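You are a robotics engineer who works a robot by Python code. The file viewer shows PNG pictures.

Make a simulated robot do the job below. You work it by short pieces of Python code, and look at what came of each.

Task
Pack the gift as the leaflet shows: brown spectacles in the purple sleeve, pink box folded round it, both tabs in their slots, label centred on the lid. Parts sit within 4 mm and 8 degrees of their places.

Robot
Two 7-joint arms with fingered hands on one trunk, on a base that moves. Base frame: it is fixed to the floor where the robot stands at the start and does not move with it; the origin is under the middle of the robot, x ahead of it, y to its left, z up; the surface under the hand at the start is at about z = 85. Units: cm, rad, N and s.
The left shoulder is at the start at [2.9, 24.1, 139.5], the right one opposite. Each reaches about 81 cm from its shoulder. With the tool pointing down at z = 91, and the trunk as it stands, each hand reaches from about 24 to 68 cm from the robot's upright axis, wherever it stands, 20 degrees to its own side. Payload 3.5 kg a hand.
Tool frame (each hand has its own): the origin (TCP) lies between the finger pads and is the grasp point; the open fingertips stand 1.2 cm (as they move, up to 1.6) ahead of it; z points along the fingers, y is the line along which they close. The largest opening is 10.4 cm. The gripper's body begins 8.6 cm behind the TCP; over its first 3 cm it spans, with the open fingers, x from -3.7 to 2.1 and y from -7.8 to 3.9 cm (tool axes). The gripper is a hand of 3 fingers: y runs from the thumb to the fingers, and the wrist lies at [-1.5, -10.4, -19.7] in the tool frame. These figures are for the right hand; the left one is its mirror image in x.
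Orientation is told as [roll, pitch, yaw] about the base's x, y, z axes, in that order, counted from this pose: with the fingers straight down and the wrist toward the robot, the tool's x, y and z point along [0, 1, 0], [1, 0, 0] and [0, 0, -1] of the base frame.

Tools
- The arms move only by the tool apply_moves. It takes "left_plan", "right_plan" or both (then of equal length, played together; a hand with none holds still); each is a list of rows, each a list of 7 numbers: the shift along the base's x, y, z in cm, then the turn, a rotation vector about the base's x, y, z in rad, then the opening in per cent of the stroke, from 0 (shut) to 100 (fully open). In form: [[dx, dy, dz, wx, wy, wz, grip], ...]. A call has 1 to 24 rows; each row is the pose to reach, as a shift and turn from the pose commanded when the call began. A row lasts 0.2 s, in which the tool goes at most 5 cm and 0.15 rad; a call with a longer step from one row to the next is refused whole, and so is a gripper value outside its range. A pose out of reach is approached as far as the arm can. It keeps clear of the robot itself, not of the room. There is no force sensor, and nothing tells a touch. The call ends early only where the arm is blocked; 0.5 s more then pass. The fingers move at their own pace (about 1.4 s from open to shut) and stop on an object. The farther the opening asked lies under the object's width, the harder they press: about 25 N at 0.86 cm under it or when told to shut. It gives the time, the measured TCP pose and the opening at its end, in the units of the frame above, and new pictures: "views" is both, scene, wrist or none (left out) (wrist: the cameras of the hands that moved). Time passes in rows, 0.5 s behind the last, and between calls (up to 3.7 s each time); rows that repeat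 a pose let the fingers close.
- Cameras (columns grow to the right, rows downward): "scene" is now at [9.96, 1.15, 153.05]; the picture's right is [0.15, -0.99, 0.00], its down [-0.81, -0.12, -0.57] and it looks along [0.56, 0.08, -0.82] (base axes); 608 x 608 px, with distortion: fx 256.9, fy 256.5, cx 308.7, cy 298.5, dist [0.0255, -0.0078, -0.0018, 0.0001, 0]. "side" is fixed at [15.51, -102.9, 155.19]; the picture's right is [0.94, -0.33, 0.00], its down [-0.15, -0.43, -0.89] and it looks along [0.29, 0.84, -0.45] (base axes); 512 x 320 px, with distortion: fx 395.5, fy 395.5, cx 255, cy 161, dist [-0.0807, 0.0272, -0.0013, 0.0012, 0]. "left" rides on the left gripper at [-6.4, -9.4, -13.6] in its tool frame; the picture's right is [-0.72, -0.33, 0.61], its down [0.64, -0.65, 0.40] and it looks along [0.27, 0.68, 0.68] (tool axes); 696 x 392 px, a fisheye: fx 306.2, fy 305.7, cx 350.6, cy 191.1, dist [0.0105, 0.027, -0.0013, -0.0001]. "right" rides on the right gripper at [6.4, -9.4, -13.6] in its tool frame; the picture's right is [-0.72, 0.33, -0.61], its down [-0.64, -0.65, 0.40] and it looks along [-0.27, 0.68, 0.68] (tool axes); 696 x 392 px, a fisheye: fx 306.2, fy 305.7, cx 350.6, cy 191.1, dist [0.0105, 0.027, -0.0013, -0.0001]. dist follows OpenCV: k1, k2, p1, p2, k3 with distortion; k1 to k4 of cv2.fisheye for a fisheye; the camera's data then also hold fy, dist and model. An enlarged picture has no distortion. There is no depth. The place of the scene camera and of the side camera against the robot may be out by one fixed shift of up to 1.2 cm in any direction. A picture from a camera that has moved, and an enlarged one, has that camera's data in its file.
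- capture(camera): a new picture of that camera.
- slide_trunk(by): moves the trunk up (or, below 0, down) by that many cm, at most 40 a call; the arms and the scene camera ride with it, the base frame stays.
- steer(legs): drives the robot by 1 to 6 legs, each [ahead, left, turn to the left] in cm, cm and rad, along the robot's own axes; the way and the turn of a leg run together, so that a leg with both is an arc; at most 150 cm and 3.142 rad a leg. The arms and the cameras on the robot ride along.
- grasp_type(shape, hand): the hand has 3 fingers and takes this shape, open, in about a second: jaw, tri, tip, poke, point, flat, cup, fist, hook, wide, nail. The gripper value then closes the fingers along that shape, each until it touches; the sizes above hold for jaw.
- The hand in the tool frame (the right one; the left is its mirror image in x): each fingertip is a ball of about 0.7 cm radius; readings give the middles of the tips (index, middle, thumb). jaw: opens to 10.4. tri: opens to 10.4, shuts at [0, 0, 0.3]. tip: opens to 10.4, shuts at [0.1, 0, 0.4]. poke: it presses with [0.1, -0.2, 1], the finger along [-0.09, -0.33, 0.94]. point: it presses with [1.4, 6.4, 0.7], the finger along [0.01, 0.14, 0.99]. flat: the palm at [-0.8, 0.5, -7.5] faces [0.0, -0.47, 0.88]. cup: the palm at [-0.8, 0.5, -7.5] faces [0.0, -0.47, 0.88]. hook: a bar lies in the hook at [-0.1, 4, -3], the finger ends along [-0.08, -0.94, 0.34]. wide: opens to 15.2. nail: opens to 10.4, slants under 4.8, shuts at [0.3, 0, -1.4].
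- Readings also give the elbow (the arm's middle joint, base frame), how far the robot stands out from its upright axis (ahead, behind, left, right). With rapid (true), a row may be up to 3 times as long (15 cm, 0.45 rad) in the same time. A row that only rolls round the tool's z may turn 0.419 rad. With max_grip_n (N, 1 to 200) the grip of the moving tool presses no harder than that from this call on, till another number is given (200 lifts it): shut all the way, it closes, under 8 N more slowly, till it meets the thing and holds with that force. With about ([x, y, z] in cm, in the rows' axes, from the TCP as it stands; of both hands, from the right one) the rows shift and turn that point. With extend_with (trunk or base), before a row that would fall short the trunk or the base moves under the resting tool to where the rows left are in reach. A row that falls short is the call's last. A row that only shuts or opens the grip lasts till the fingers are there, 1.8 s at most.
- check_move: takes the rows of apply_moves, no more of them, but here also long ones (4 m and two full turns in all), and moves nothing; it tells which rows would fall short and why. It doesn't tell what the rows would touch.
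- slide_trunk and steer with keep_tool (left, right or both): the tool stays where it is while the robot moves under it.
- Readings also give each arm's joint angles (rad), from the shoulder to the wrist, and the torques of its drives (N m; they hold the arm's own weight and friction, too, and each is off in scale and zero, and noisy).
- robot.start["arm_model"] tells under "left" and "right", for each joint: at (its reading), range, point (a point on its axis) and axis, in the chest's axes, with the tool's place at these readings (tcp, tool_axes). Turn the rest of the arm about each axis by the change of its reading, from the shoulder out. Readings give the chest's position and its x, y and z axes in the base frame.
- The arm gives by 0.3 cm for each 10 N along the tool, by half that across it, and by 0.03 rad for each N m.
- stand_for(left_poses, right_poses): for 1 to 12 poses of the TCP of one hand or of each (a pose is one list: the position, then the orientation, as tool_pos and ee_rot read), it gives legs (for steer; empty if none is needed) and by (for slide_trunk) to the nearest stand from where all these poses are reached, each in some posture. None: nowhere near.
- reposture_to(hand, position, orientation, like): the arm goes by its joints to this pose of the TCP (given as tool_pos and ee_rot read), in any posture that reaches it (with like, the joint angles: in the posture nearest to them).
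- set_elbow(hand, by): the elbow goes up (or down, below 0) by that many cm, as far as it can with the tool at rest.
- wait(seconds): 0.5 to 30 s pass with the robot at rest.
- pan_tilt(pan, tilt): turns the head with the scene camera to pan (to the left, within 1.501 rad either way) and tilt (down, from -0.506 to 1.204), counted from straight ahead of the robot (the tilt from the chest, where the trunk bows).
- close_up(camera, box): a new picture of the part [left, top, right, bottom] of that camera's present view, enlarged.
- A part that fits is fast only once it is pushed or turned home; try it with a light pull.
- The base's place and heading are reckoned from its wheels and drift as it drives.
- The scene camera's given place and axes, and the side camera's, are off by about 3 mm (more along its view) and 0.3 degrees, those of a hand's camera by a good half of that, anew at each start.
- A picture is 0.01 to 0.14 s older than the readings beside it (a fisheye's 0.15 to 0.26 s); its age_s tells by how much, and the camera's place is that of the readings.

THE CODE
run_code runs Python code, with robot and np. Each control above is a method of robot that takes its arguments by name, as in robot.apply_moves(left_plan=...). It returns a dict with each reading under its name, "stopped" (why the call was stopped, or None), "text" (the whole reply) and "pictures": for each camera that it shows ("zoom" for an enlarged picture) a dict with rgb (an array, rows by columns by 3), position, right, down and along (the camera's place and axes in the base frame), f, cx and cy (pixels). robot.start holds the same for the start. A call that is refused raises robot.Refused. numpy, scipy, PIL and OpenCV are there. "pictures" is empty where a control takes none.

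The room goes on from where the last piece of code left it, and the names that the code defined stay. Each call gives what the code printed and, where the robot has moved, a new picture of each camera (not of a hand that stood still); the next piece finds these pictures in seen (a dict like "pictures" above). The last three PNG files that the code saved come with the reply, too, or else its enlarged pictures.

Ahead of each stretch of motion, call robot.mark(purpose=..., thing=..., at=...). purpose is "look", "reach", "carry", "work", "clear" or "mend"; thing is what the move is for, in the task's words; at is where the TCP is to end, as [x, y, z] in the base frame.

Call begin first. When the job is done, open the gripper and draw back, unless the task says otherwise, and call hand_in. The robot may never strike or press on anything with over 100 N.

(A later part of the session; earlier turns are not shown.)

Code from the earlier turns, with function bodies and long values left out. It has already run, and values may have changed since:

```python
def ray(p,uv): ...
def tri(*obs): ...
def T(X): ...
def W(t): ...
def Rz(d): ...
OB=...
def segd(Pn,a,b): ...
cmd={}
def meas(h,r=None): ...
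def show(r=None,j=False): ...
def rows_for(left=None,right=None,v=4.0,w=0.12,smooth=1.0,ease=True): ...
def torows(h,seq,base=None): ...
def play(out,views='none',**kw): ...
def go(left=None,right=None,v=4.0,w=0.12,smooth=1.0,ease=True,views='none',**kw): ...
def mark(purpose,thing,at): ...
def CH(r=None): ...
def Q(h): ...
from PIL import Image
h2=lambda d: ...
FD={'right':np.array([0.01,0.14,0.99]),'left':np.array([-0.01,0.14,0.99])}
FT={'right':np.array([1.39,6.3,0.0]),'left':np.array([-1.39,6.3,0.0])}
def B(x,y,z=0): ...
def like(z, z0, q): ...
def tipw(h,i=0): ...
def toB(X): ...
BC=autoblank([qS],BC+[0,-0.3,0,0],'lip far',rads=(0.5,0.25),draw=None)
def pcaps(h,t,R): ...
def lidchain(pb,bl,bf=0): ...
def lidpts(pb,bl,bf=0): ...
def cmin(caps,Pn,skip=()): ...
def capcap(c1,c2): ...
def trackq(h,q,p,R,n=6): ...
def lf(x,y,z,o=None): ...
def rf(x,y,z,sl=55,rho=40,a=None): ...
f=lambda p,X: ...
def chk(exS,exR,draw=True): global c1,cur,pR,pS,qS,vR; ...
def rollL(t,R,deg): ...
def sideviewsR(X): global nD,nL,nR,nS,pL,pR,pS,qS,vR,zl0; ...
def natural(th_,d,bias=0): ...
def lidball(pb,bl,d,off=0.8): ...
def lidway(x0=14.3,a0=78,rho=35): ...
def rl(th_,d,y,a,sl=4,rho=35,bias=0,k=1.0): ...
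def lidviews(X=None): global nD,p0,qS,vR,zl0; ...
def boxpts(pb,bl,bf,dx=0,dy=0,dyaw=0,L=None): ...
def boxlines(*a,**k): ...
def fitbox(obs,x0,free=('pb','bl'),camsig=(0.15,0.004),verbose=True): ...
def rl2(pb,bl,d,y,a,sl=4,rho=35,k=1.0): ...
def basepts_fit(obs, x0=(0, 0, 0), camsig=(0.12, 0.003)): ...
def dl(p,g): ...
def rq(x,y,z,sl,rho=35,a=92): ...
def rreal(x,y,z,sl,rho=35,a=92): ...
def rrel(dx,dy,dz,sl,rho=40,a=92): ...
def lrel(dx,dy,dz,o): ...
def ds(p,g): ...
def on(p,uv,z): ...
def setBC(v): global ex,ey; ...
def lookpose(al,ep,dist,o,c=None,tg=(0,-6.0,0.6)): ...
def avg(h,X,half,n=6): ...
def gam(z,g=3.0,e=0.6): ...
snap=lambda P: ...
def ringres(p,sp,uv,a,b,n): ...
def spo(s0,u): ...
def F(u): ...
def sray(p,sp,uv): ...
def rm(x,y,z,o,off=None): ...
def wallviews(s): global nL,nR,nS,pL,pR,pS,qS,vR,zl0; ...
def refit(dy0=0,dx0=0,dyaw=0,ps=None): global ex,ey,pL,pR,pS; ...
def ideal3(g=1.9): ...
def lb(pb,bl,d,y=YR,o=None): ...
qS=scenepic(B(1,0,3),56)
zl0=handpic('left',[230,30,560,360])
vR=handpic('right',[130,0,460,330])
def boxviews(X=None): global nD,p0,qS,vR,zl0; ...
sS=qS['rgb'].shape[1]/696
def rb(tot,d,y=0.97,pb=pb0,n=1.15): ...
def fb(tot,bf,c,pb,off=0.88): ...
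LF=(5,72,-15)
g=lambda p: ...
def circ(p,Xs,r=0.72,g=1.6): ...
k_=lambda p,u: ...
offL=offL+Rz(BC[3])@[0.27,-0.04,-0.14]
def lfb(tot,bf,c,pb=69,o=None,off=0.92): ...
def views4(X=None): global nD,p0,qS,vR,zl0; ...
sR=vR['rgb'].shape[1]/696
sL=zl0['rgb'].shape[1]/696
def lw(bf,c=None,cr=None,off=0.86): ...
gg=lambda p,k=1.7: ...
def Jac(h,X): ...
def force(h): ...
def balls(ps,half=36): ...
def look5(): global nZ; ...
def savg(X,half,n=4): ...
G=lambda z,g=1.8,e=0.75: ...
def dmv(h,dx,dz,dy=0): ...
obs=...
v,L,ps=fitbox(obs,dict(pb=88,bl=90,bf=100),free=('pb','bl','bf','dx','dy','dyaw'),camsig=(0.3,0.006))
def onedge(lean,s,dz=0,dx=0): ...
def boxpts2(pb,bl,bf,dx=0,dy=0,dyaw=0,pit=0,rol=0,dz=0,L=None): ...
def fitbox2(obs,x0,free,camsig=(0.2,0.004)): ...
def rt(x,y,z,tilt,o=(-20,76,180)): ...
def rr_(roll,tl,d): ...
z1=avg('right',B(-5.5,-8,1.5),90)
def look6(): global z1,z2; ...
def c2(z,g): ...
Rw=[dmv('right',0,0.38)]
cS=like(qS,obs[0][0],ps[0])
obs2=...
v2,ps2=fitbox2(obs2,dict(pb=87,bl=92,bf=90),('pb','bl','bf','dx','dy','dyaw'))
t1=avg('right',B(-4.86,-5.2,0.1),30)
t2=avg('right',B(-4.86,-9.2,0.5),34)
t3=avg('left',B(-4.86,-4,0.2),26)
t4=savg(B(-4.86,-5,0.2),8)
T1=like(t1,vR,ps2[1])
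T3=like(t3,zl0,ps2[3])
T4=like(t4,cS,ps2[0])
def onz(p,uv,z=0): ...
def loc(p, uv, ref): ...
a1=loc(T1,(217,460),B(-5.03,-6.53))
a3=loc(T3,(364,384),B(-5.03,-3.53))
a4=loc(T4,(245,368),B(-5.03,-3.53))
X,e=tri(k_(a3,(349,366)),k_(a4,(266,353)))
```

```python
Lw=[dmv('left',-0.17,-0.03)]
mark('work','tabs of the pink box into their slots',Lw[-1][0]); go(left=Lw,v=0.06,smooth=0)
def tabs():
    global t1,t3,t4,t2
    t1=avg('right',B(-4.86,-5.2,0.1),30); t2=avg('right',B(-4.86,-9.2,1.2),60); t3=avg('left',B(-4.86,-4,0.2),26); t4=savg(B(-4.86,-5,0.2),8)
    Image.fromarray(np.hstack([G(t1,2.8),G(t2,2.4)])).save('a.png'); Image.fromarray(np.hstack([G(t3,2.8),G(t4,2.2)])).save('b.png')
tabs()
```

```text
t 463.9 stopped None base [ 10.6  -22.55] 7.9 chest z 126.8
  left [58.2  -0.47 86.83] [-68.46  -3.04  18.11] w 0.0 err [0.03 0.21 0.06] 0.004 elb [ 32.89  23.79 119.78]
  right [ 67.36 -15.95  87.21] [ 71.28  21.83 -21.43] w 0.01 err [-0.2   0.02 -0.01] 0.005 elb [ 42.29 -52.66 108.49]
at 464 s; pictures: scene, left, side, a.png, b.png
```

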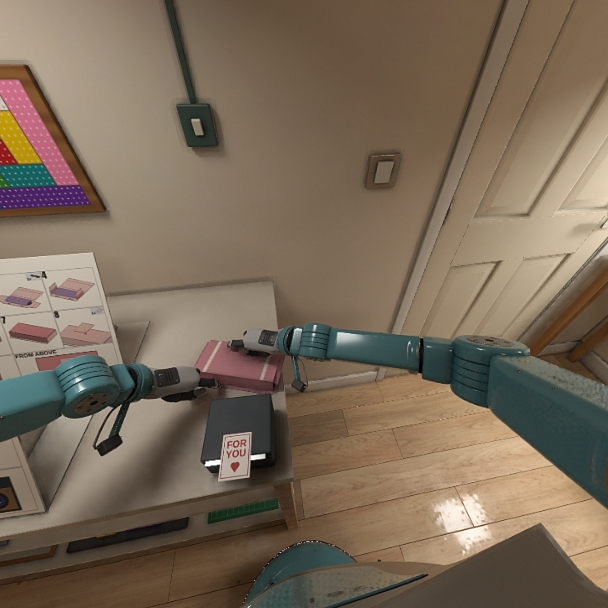

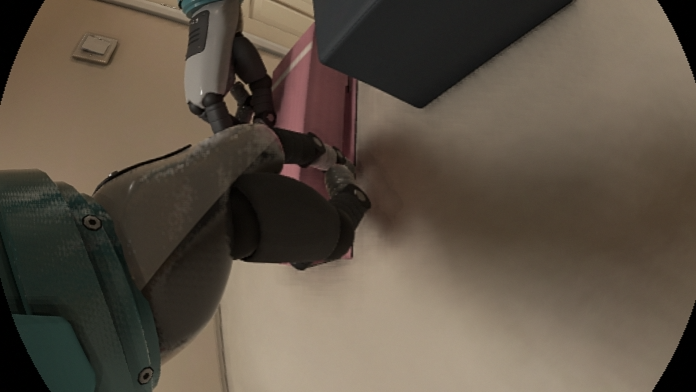

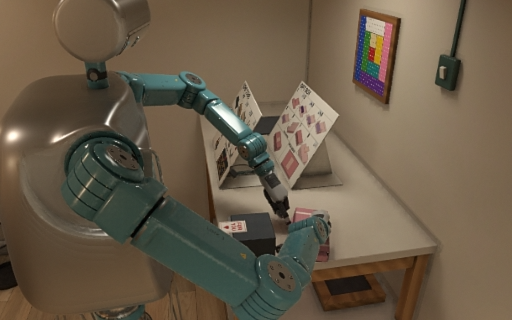

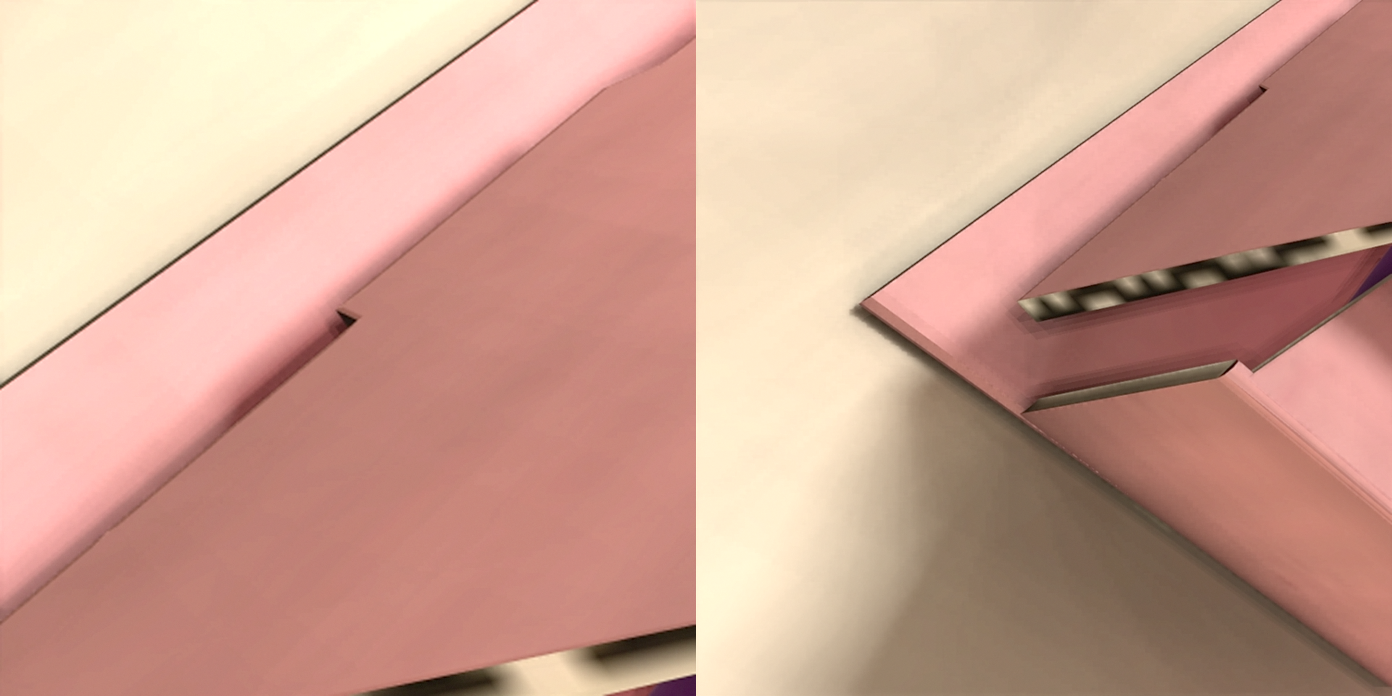

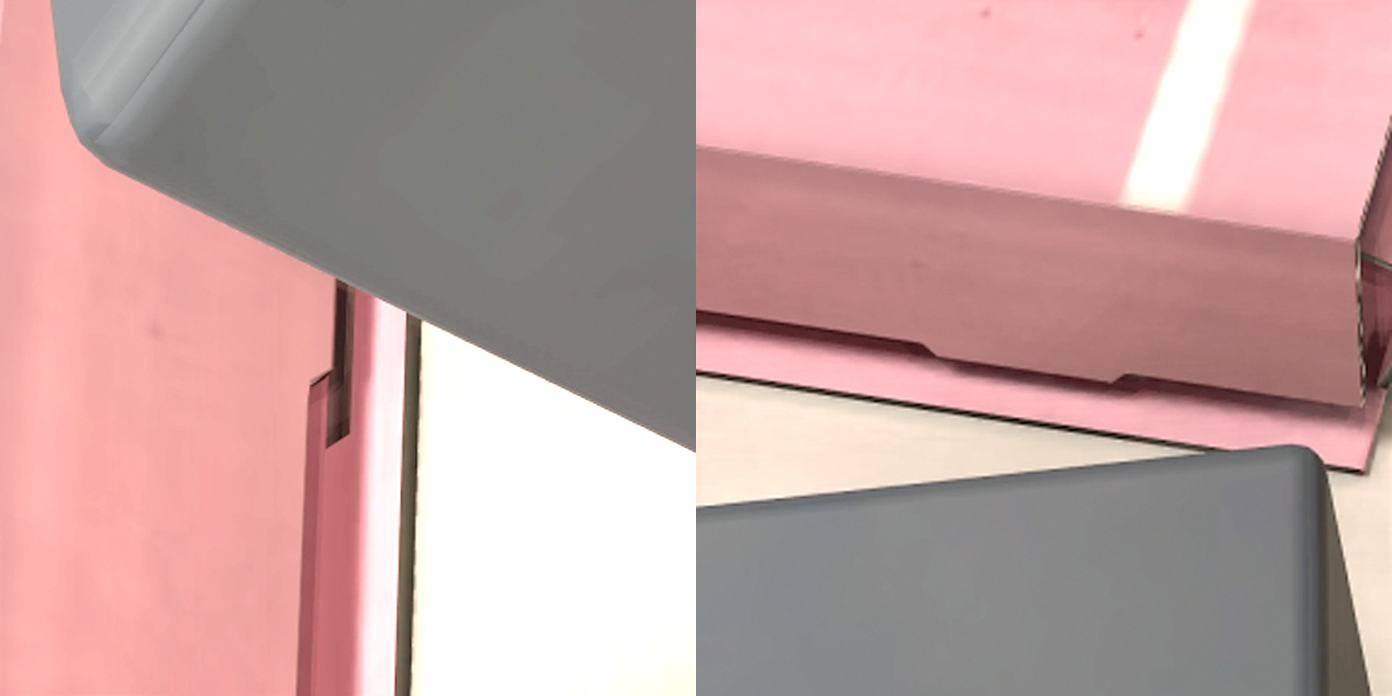

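```python
views4()
T1=like(t1,obs2[1][0],ps2[1]); T2=like(t2,obs2[1][0],ps2[1]); T3=like(t3,obs2[3][0],ps2[3]); T4=like(t4,obs2[0][0],ps2[0])
for nm,p,uvs in(('T2',T2,[(165,300),(326,410),(580,2)]),('T3',T3,[(349,435),(326,448),(405,330),(395,690)]),('T4',T4,[(668,469),(2,371)])): print(nm,[toB(onz(p,u)).round(2) for u in uvs])
X,e=tri(k_(T1,(338,311)),k_(T4,(416,382))); print('tab right corner',toB(T(X)),e)
X,e=tri(k_(T3,(331,369)),k_(T4,(241,357))); print('tab left corner',toB(T(X)),e)
```

```text
T2 [array([-5.85, -9.57,  0.  ]), array([-4.68, -9.57,  0.  ]), array([-5.65, -4.29,  0.  ])]
T3 [array([-4.64, -3.3 ,  0.  ]), array([-4.29, -3.33,  0.  ]), array([-5.47, -3.98,  0.  ]), array([-5.36, -0.42,  0.  ])]
T4 [array([-5.77, -9.44,  0.  ]), array([-5.46, -0.23,  0.  ])]
tab right corner [-5.22 -5.95  0.48] [0.02 0.02]
tab left corner [-5.14 -3.53  0.57] [0.03 0.03]
at 464 s; pictures: a.png, b.png, c.png
```

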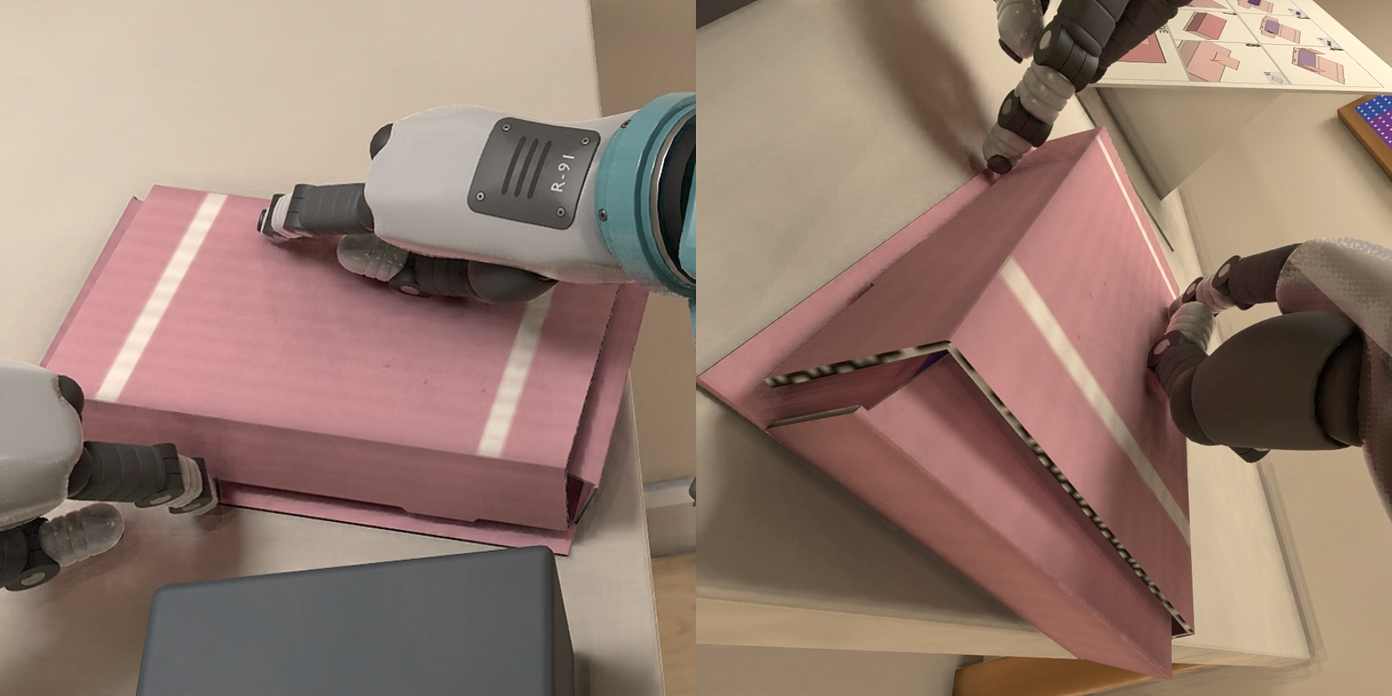

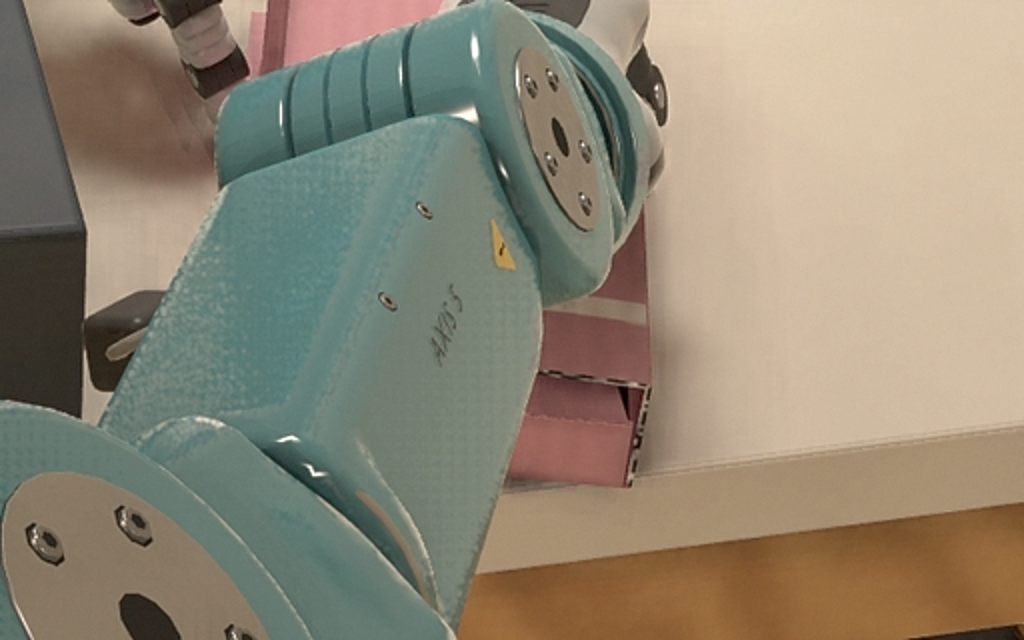

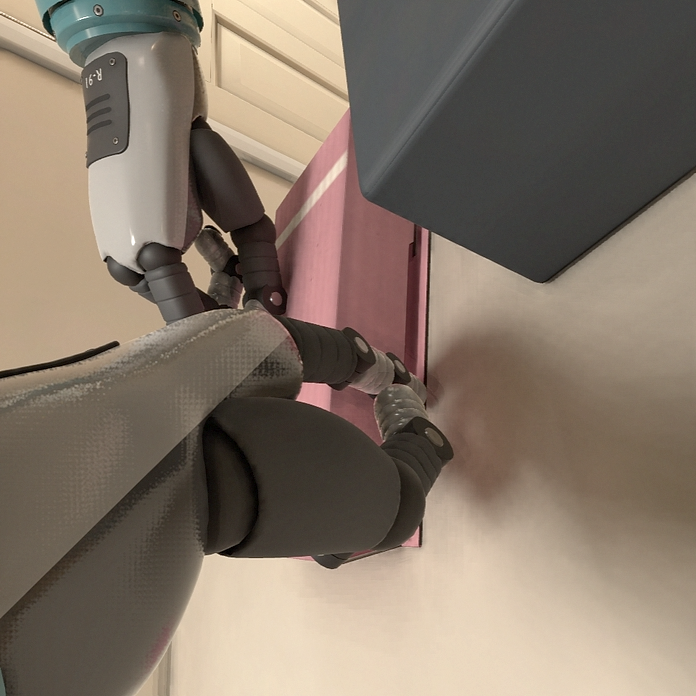

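```python
cS=like(qS,obs[0][0],ps[0])
obs2=[(cS,{'lL':(154,185),'fR':(566,469),'eR':(566,528),'lipR':(569,554)},sS),(vR,{'lR':(496,633),'fR':(252,345),'eR':(70,381),'fL':(405,127)},sR),(zl0,{'lipL':(420,545)},sL)]
v2,ps2=fitbox2(obs2,dict(pb=85,bl=92,bf=80,dx=0.4,dyaw=-2),('pb','bl','bf','dx','dy','dyaw'))
print(lidchain(v2['pb'],v2['bl'],v2['bf'])); setBC(v2); print(toB(tipw('left')),toB(cmd['left'][0]+cmd['left'][1]@FT['left']-offL))
Lw=[dmv('left',0.15,0.05)]; Rw=[dmv('right',0,-0.8)]
mark('work','tabs of the pink box into their slots',Lw[-1][0]); go(left=Lw,right=Rw,v=0.13,smooth=0); tabs()
```

```text
{'pb': 87.01, 'bl': 89.42, 'bf': 79.68, 'dx': 0.47, 'dy': 0.04, 'dyaw': -2.06} res cm [-0.02  0.01 -0.   -0.04  0.09  0.04 -0.06 -0.02 -0.02  0.01 -0.02 -0.02  0.01  0.    0.02  0.01  0.    0.01]
[[ 4.8  -0.09]
 [ 4.97  3.11]
 [-4.66  3.71]
 [-5.38  0.79]]
BC [ 64.17 -12.02  84.96 -18.36]
[-6.29  3.45  1.05] [-6.31  3.56  0.93]
t 466.3 stopped None base [ 10.6  -22.55] 7.9 chest z 126.67
  left [58.21 -0.52 86.88] [-68.58  -3.04  18.11] w 9.58 err [-0.11  0.21  0.06] 0.006 elb [ 32.89  23.79 119.78]
  right [ 67.55 -15.77  86.95] [ 71.4   22.46 -21.26] w 0.01 err [-0.02  0.2   0.53] 0.012 elb [ 42.19 -52.32 108.11]
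at 466 s; pictures: scene, left, side, a.png, b.png
```

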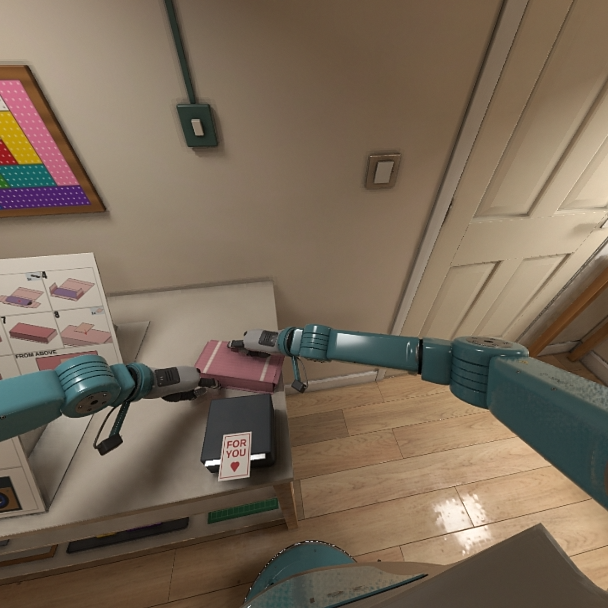

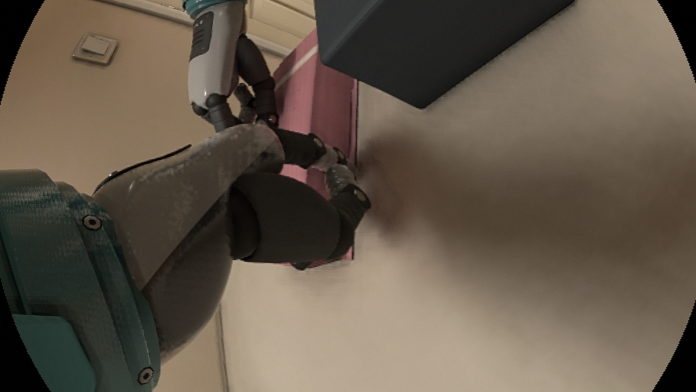

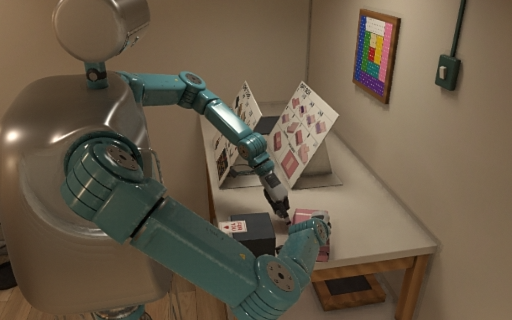

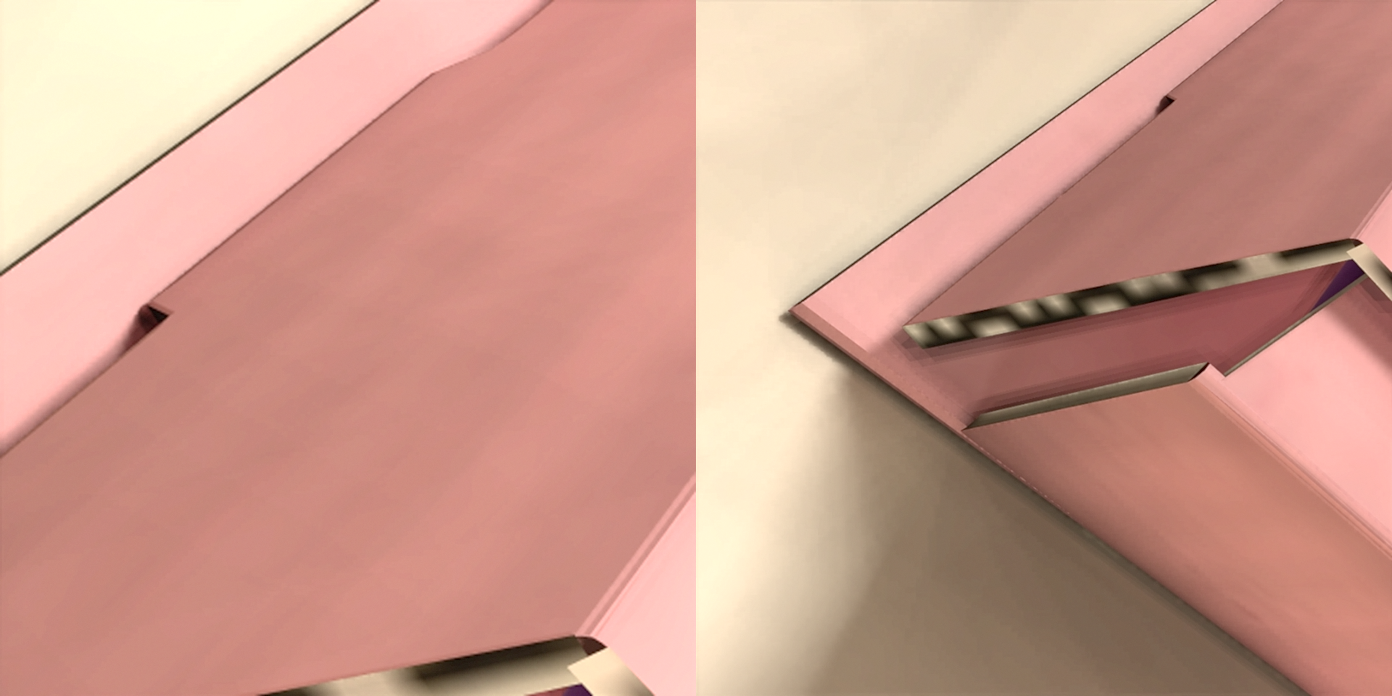

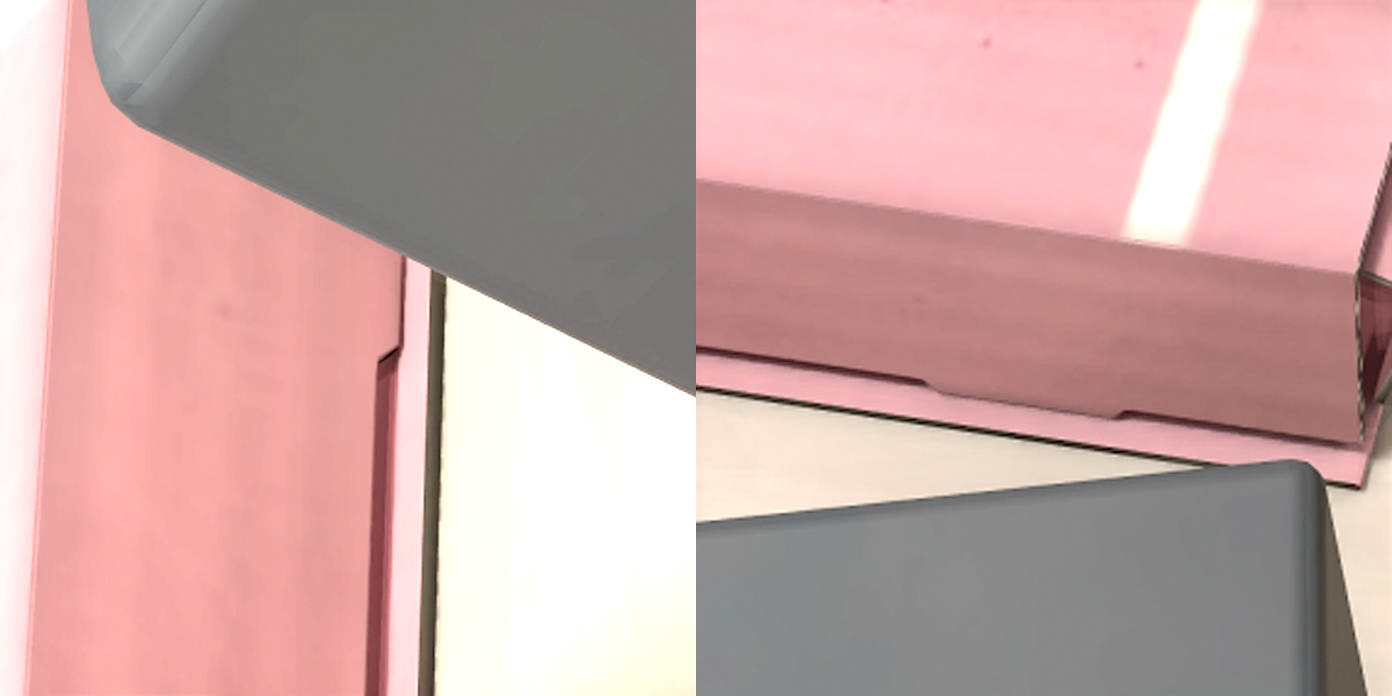

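```python
Lw=[dmv('left',0.7,-0.03)]
mark('work','tabs of the pink box into their slots',Lw[-1][0]); go(left=Lw,v=0.06,smooth=0); tabs(); print(toB(tipw('left')),force('left'))
```

```text
t 469.6 stopped None base [ 10.6  -22.55] 7.9 chest z 126.67
  left [58.68 -0.89 86.92] [-68.86  -2.86  18.05] w 9.58 err [-0.3   0.06  0.13] 0.011 elb [ 33.42  23.66 119.84]
  right [ 67.57 -15.76  86.99] [ 71.28  22.35 -21.2 ] w 9.6 err [0.   0.2  0.57] 0.011 elb [ 42.19 -52.32 108.11]
[-5.84  3.31  1.18] [1.5 0.2 2.1]
at 470 s; pictures: scene, right, left, side, a.png, b.png
```

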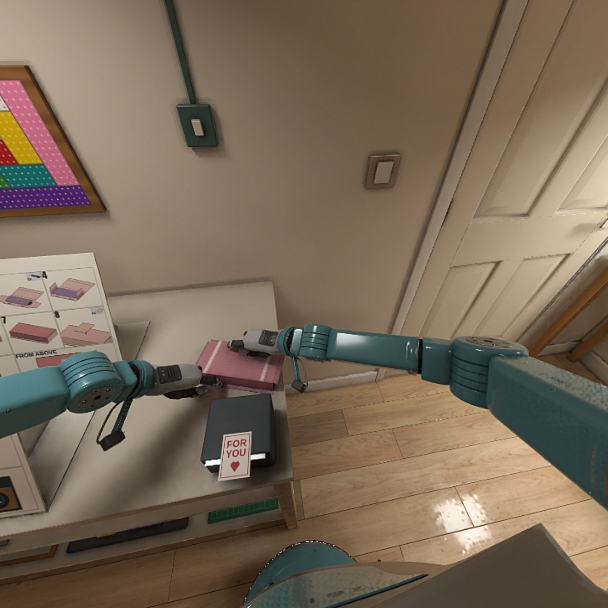

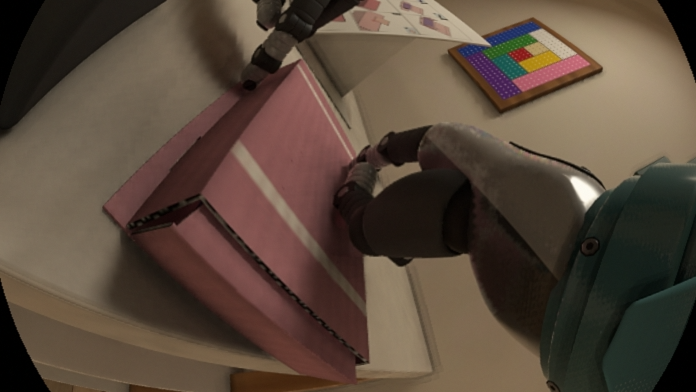

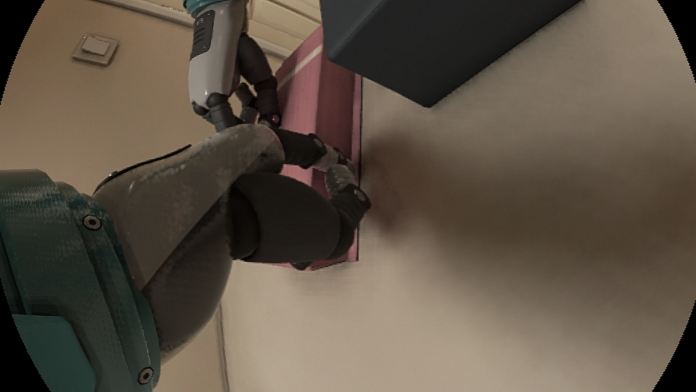

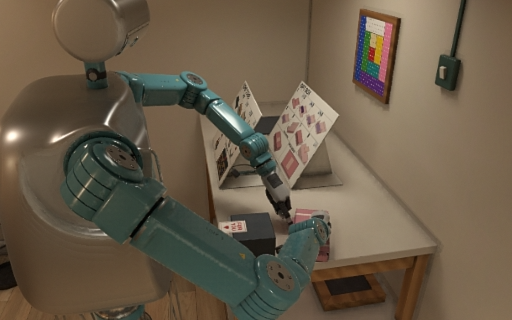

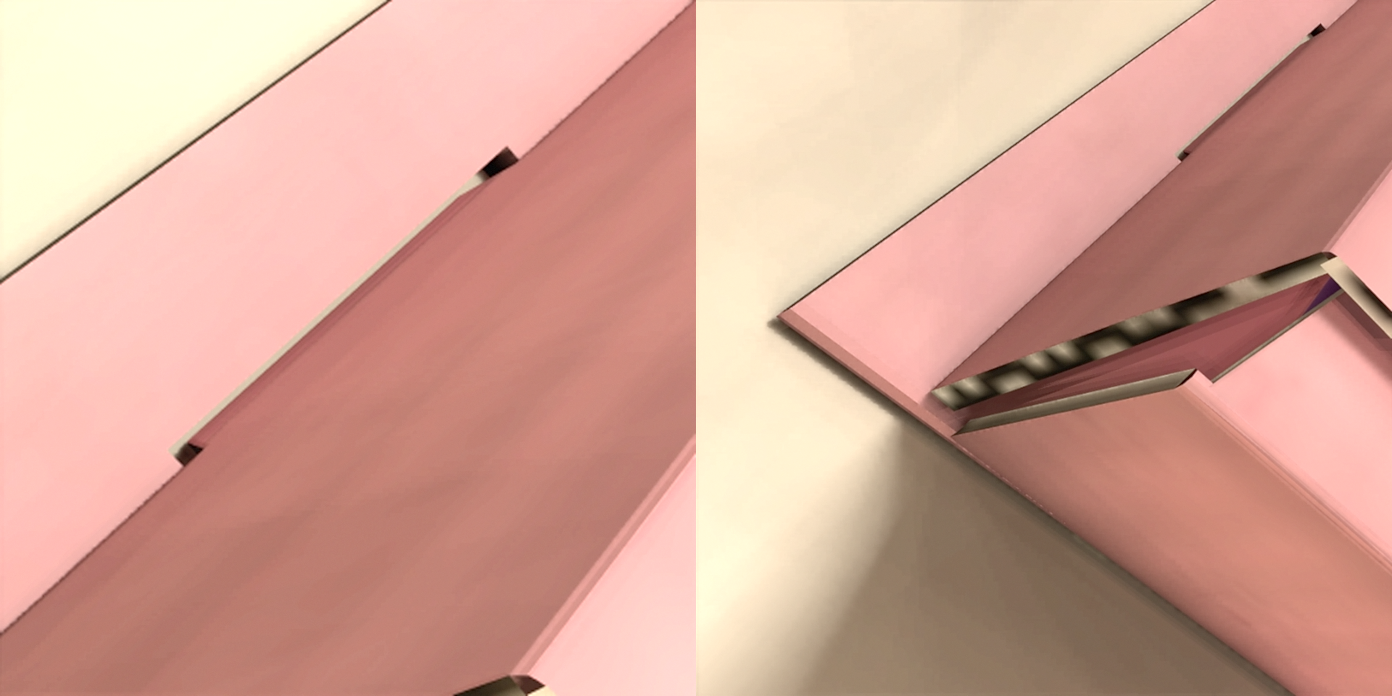

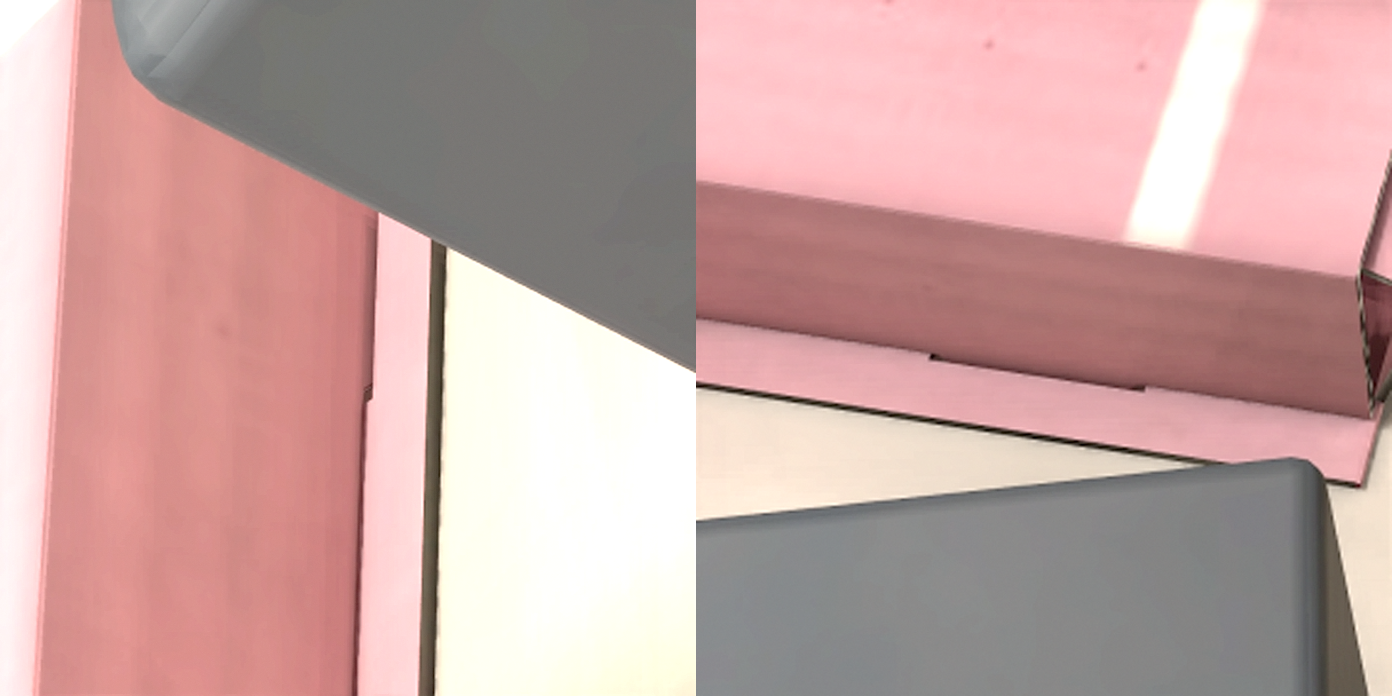

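```python
LT=(5,74,-15)
Lw=[dmv('left',-0.9,0.0),lf(-6.6,3.3,2.8,LF),lf(-6.0,2.7,4.7,LF),lf(-4.35,2.0,4.9,LT),lf(-4.25,2.0,4.1,LT)]
A=rows_for(Lw,None,v=1.0,smooth=0.4)
sv=dict(cmd); cmd['left']=Lw[-1][:2]; Bp=rows_for([lf(-4.25,2.0,2.6,LT)],None,v=0.3,smooth=0); cmd.update(sv)
out={'left':A['left']+Bp['left']}
print([ (float(cmin(pcaps('left',p,R),lidpts(88,92,88))[0]),float(capcap(pcaps('left',p,R),pcaps('right',*meas('right')))[0])) for p,R,_ in out['left']])
ck=robot.check_move(left_plan=torows('left',out['left'])); print(ck['text'][:100])
if ck['text'].startswith('every row') and min(capcap(pcaps('left',p,R),pcaps('right',*meas('right')))[0] for p,R,_ in out['left'])>0.8:
    mark('work','tabs of the pink box, pressed home',out['left'][-1][0]); play(out); show(); tabs(); print(toB(tipw('left')),force('left'))
```

```text
[(0.1, 5.8), (0.6, 6.2), (0.8, 6.3), (0.8, 6.3), (0.8, 6.1), (1.1, 5.7), (1.0, 4.9), (1.0, 4.0), (0.7, 3.8), (0.4, 3.8), (0.3, 3.8), (0.1, 3.7), (-0.1, 3.6), (-0.3, 3.6), (-0.3, 3.5), (-0.3, 3.5), (-0.3, 3.5)]
every row is in reach
left fingertips at the last pose, as now bent (base frame): [[58.5, -18.3, 87.
t 473.3 stopped None base [ 10.6  -22.55] 7.9 chest z 126.81
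  left [59.48 -2.82 89.5 ] [-68.81  -1.49  16.1 ] w 9.58 err [-0.18 -0.    1.04] 0.039 elb [ 34.07  23.   120.67]
  right [ 67.44 -15.81  87.13] [ 71.28  22.29 -21.31] w 0.01 err [-0.12  0.15  0.71] 0.009 elb [ 42.27 -52.15 108.13]
[-4.37  1.7   4.03] [  3.7  -3.5 -16. ]
at 473 s; pictures: scene, right, left, side, a.png, b.png
```

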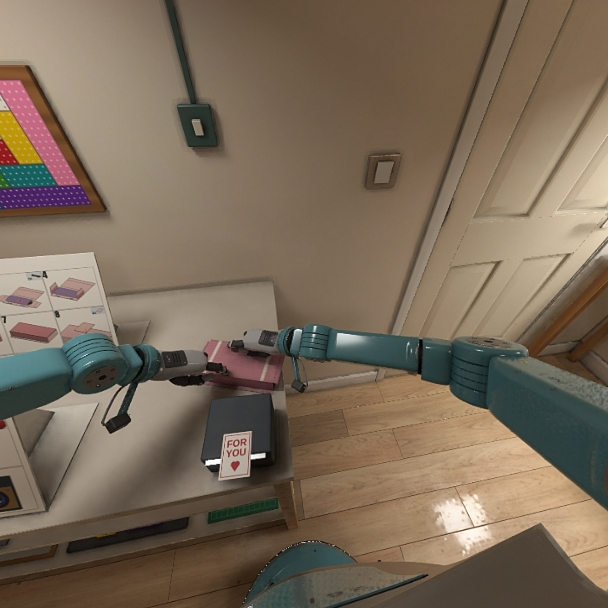

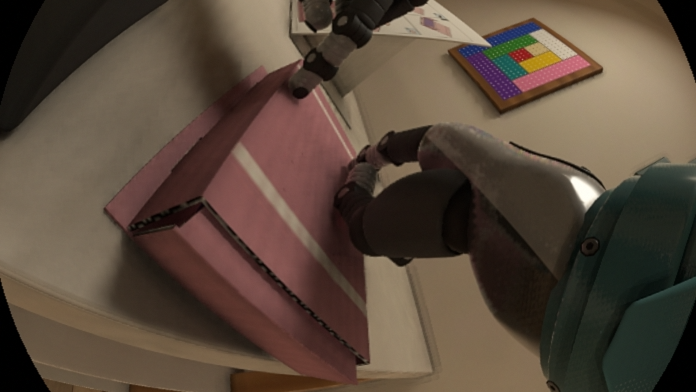

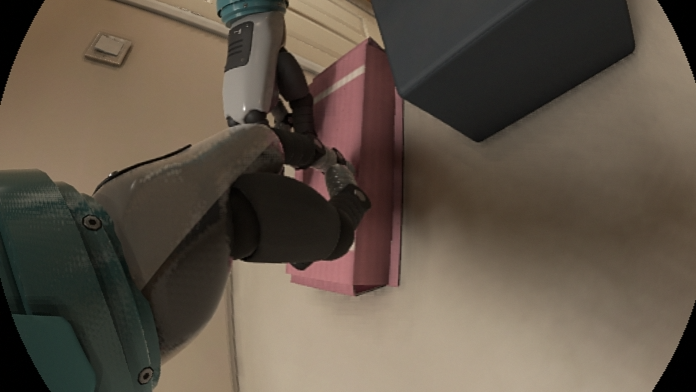

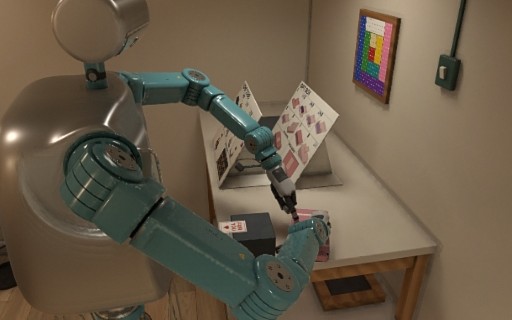

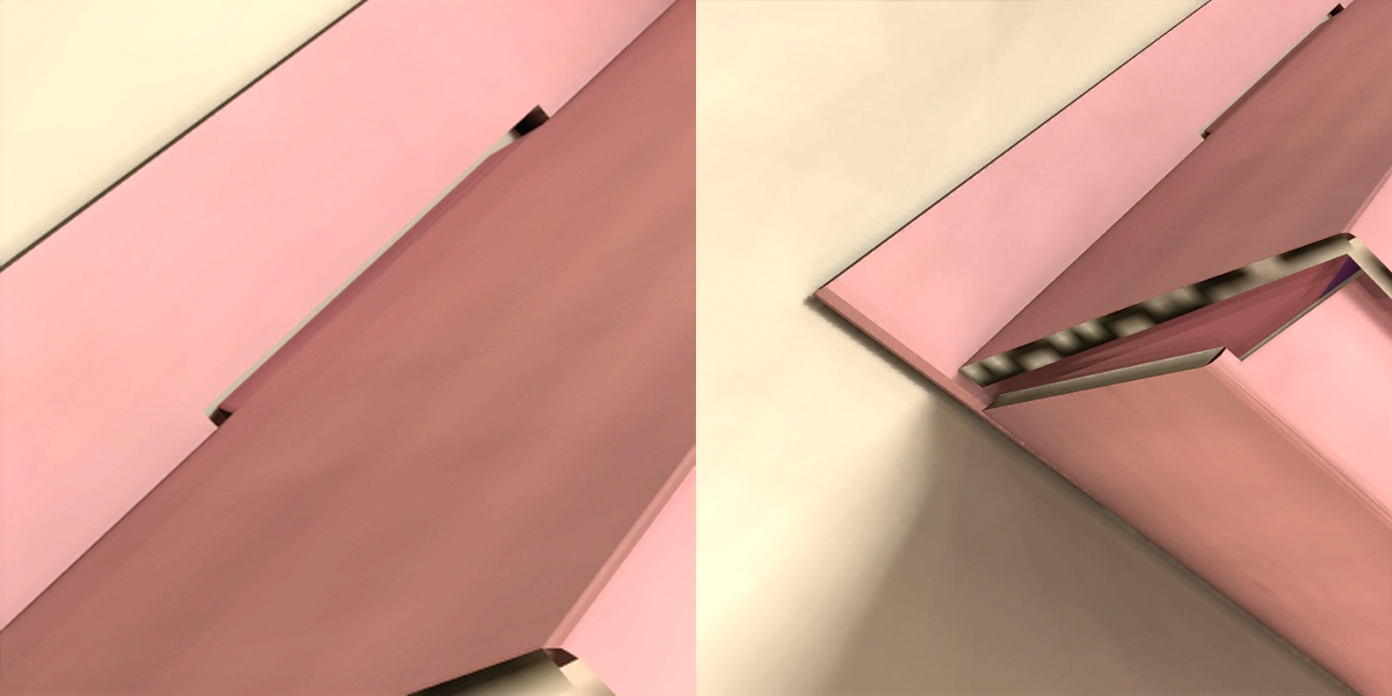

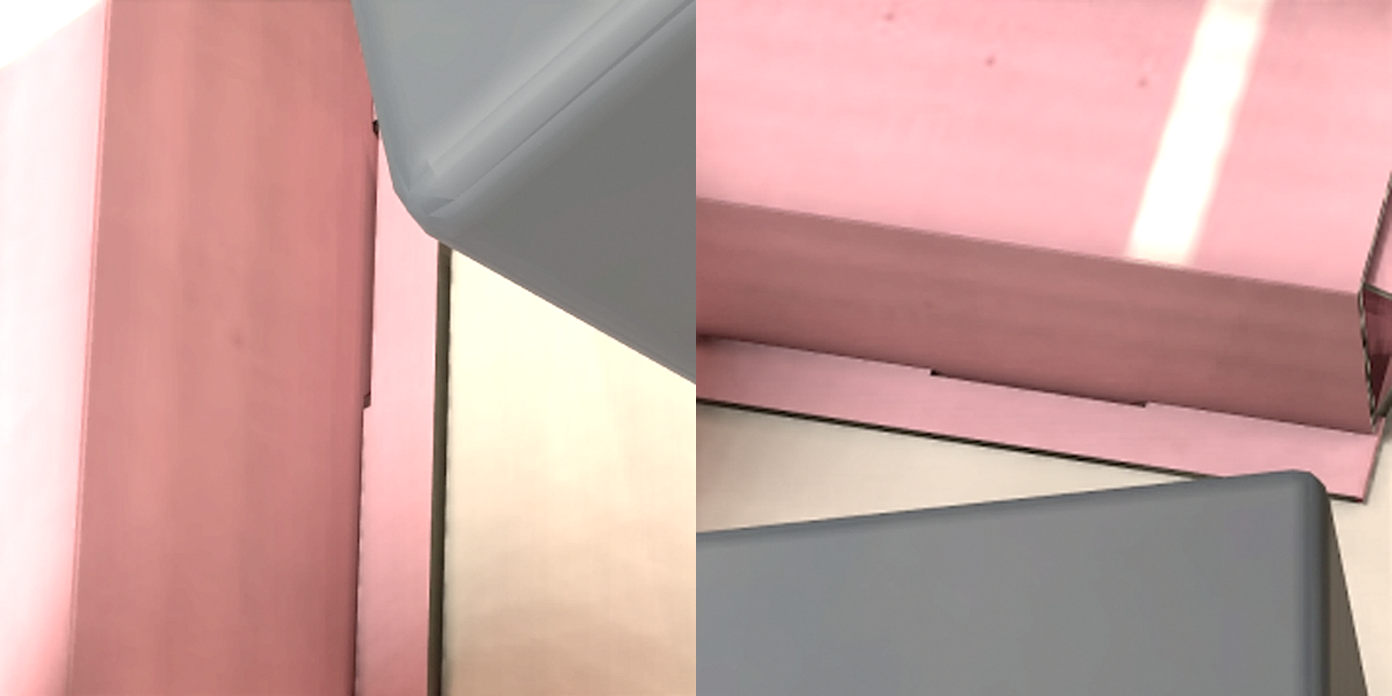

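```python
print({k:(np.array(v_).min(0).round(1),np.array(v_).max(0).round(1)) for k,v_ in OB.items()})
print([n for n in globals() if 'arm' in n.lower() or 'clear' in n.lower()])
cp,ca=CH()
def armclr(pts,Pn,rads=(6,6,5.5,5,4.5,4.5)):
    return min(round(segd(Pn,pts[i],pts[i+1])-rads[i],1) for i in range(2,6))
res=[]
for az in(-50,-35,-20,-5):
  for sl in(40,50,60):
    for rho in(-30,-15,0,15,30):
        t=lf(0,10.0,1.9,(az,sl,rho)); q,err,mg,pts,_=trackq('left',Q('left'),*t[:2]); c=pcaps('left',*t[:2])
        d=Rz(-BC[3])@(t[1]@FD['left']); tilt=np.degrees(np.arctan2(-d[1],-d[2]))
        ob=min(min(cmin(c,np.array(OB[k]))[0],armclr(pts,np.array(OB[k]))) for k in OB)
        low=min(min(a[2],b[2])-r for n,a,b,r in c if n!='index')-84.8
        if err<0.2 and mg>0.15: print(az,sl,rho,'tilt',round(tilt),'mg',round(mg,2),'ob',ob,'low',round(low,1),'box',cmin(c,lidpts(89,91,89),skip=('index',))[0],'idx',cmin(c[:1],lidpts(89,91,89))[0],q.round(1))
```

```text
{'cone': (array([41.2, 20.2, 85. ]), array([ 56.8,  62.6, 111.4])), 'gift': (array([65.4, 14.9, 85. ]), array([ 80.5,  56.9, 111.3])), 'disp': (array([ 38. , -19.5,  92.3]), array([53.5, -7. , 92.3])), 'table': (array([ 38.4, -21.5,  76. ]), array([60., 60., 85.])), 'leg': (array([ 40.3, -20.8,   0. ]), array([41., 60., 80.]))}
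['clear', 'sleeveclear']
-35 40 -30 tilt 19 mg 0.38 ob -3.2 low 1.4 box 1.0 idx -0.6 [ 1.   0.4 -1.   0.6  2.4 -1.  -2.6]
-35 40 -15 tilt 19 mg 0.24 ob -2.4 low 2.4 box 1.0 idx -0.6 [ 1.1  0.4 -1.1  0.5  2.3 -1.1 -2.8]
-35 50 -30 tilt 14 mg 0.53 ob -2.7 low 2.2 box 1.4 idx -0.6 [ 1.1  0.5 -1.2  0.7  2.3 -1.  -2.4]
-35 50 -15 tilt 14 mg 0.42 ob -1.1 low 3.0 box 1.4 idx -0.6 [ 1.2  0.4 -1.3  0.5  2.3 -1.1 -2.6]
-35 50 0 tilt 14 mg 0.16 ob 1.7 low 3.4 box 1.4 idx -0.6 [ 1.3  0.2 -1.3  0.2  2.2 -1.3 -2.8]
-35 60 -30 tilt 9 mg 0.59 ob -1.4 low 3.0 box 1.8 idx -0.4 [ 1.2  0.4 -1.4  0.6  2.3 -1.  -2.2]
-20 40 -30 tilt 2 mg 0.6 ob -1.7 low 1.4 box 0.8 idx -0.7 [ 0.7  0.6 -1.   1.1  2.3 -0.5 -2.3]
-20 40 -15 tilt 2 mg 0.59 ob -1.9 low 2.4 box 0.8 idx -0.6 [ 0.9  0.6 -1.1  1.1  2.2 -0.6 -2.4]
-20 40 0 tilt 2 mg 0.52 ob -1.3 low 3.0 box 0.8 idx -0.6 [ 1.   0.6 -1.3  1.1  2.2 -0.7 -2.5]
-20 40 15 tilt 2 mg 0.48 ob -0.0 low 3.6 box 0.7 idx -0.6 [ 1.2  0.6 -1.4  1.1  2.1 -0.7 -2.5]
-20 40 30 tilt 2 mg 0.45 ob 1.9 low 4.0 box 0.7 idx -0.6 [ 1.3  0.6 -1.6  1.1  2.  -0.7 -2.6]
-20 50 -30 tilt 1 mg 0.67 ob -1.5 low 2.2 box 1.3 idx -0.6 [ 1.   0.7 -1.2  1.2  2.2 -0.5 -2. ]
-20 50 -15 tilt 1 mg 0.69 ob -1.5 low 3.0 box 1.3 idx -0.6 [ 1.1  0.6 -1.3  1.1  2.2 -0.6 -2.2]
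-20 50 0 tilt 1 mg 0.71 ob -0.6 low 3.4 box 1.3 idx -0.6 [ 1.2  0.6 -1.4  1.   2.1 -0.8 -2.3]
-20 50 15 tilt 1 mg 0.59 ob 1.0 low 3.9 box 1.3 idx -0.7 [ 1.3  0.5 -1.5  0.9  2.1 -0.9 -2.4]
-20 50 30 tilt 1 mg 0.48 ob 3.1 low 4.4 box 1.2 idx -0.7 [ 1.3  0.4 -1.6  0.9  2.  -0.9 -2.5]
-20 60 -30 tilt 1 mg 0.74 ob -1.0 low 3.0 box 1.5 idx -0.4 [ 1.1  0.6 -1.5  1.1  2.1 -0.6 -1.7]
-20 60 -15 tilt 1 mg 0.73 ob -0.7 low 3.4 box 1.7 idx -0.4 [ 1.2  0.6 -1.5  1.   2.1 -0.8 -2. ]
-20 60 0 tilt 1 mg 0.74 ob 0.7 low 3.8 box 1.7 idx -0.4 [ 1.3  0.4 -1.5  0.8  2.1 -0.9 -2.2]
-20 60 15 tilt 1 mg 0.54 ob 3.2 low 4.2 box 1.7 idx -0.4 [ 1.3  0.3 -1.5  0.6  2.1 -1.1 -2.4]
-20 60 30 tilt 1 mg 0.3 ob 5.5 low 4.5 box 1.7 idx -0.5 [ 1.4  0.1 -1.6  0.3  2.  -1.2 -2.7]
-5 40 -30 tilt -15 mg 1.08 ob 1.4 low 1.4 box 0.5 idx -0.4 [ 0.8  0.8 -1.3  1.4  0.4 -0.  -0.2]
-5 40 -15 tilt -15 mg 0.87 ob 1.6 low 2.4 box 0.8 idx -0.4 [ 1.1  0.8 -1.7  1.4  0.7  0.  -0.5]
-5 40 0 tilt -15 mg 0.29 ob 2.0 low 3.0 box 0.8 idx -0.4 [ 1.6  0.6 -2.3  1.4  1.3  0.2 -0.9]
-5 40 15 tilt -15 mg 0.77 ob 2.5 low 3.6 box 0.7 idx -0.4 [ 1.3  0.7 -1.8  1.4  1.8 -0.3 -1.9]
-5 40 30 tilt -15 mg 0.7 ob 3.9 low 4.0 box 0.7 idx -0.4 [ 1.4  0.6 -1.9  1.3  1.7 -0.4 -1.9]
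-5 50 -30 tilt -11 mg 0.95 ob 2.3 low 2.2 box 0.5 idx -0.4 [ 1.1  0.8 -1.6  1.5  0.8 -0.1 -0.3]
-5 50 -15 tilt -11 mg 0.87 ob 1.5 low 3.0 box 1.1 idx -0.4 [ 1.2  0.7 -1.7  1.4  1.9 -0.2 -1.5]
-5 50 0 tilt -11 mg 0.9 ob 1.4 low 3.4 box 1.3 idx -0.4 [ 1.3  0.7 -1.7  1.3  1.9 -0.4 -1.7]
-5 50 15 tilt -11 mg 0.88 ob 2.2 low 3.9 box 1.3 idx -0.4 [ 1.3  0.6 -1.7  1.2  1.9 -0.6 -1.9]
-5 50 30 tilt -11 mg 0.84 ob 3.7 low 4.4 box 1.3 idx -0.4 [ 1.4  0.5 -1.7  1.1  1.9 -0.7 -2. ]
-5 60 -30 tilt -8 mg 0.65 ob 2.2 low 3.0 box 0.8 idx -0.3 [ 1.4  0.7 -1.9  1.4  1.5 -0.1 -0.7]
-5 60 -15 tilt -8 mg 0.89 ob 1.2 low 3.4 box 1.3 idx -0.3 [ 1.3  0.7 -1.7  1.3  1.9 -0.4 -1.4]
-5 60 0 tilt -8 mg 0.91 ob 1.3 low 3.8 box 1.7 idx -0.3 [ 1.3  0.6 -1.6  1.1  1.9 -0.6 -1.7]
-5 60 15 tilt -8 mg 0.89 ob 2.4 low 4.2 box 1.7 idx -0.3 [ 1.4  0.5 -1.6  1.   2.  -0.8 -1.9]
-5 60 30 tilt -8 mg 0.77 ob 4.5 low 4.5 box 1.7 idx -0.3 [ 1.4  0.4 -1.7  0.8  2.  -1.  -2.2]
at 473 s; pictures: none, as the robot has not moved
```

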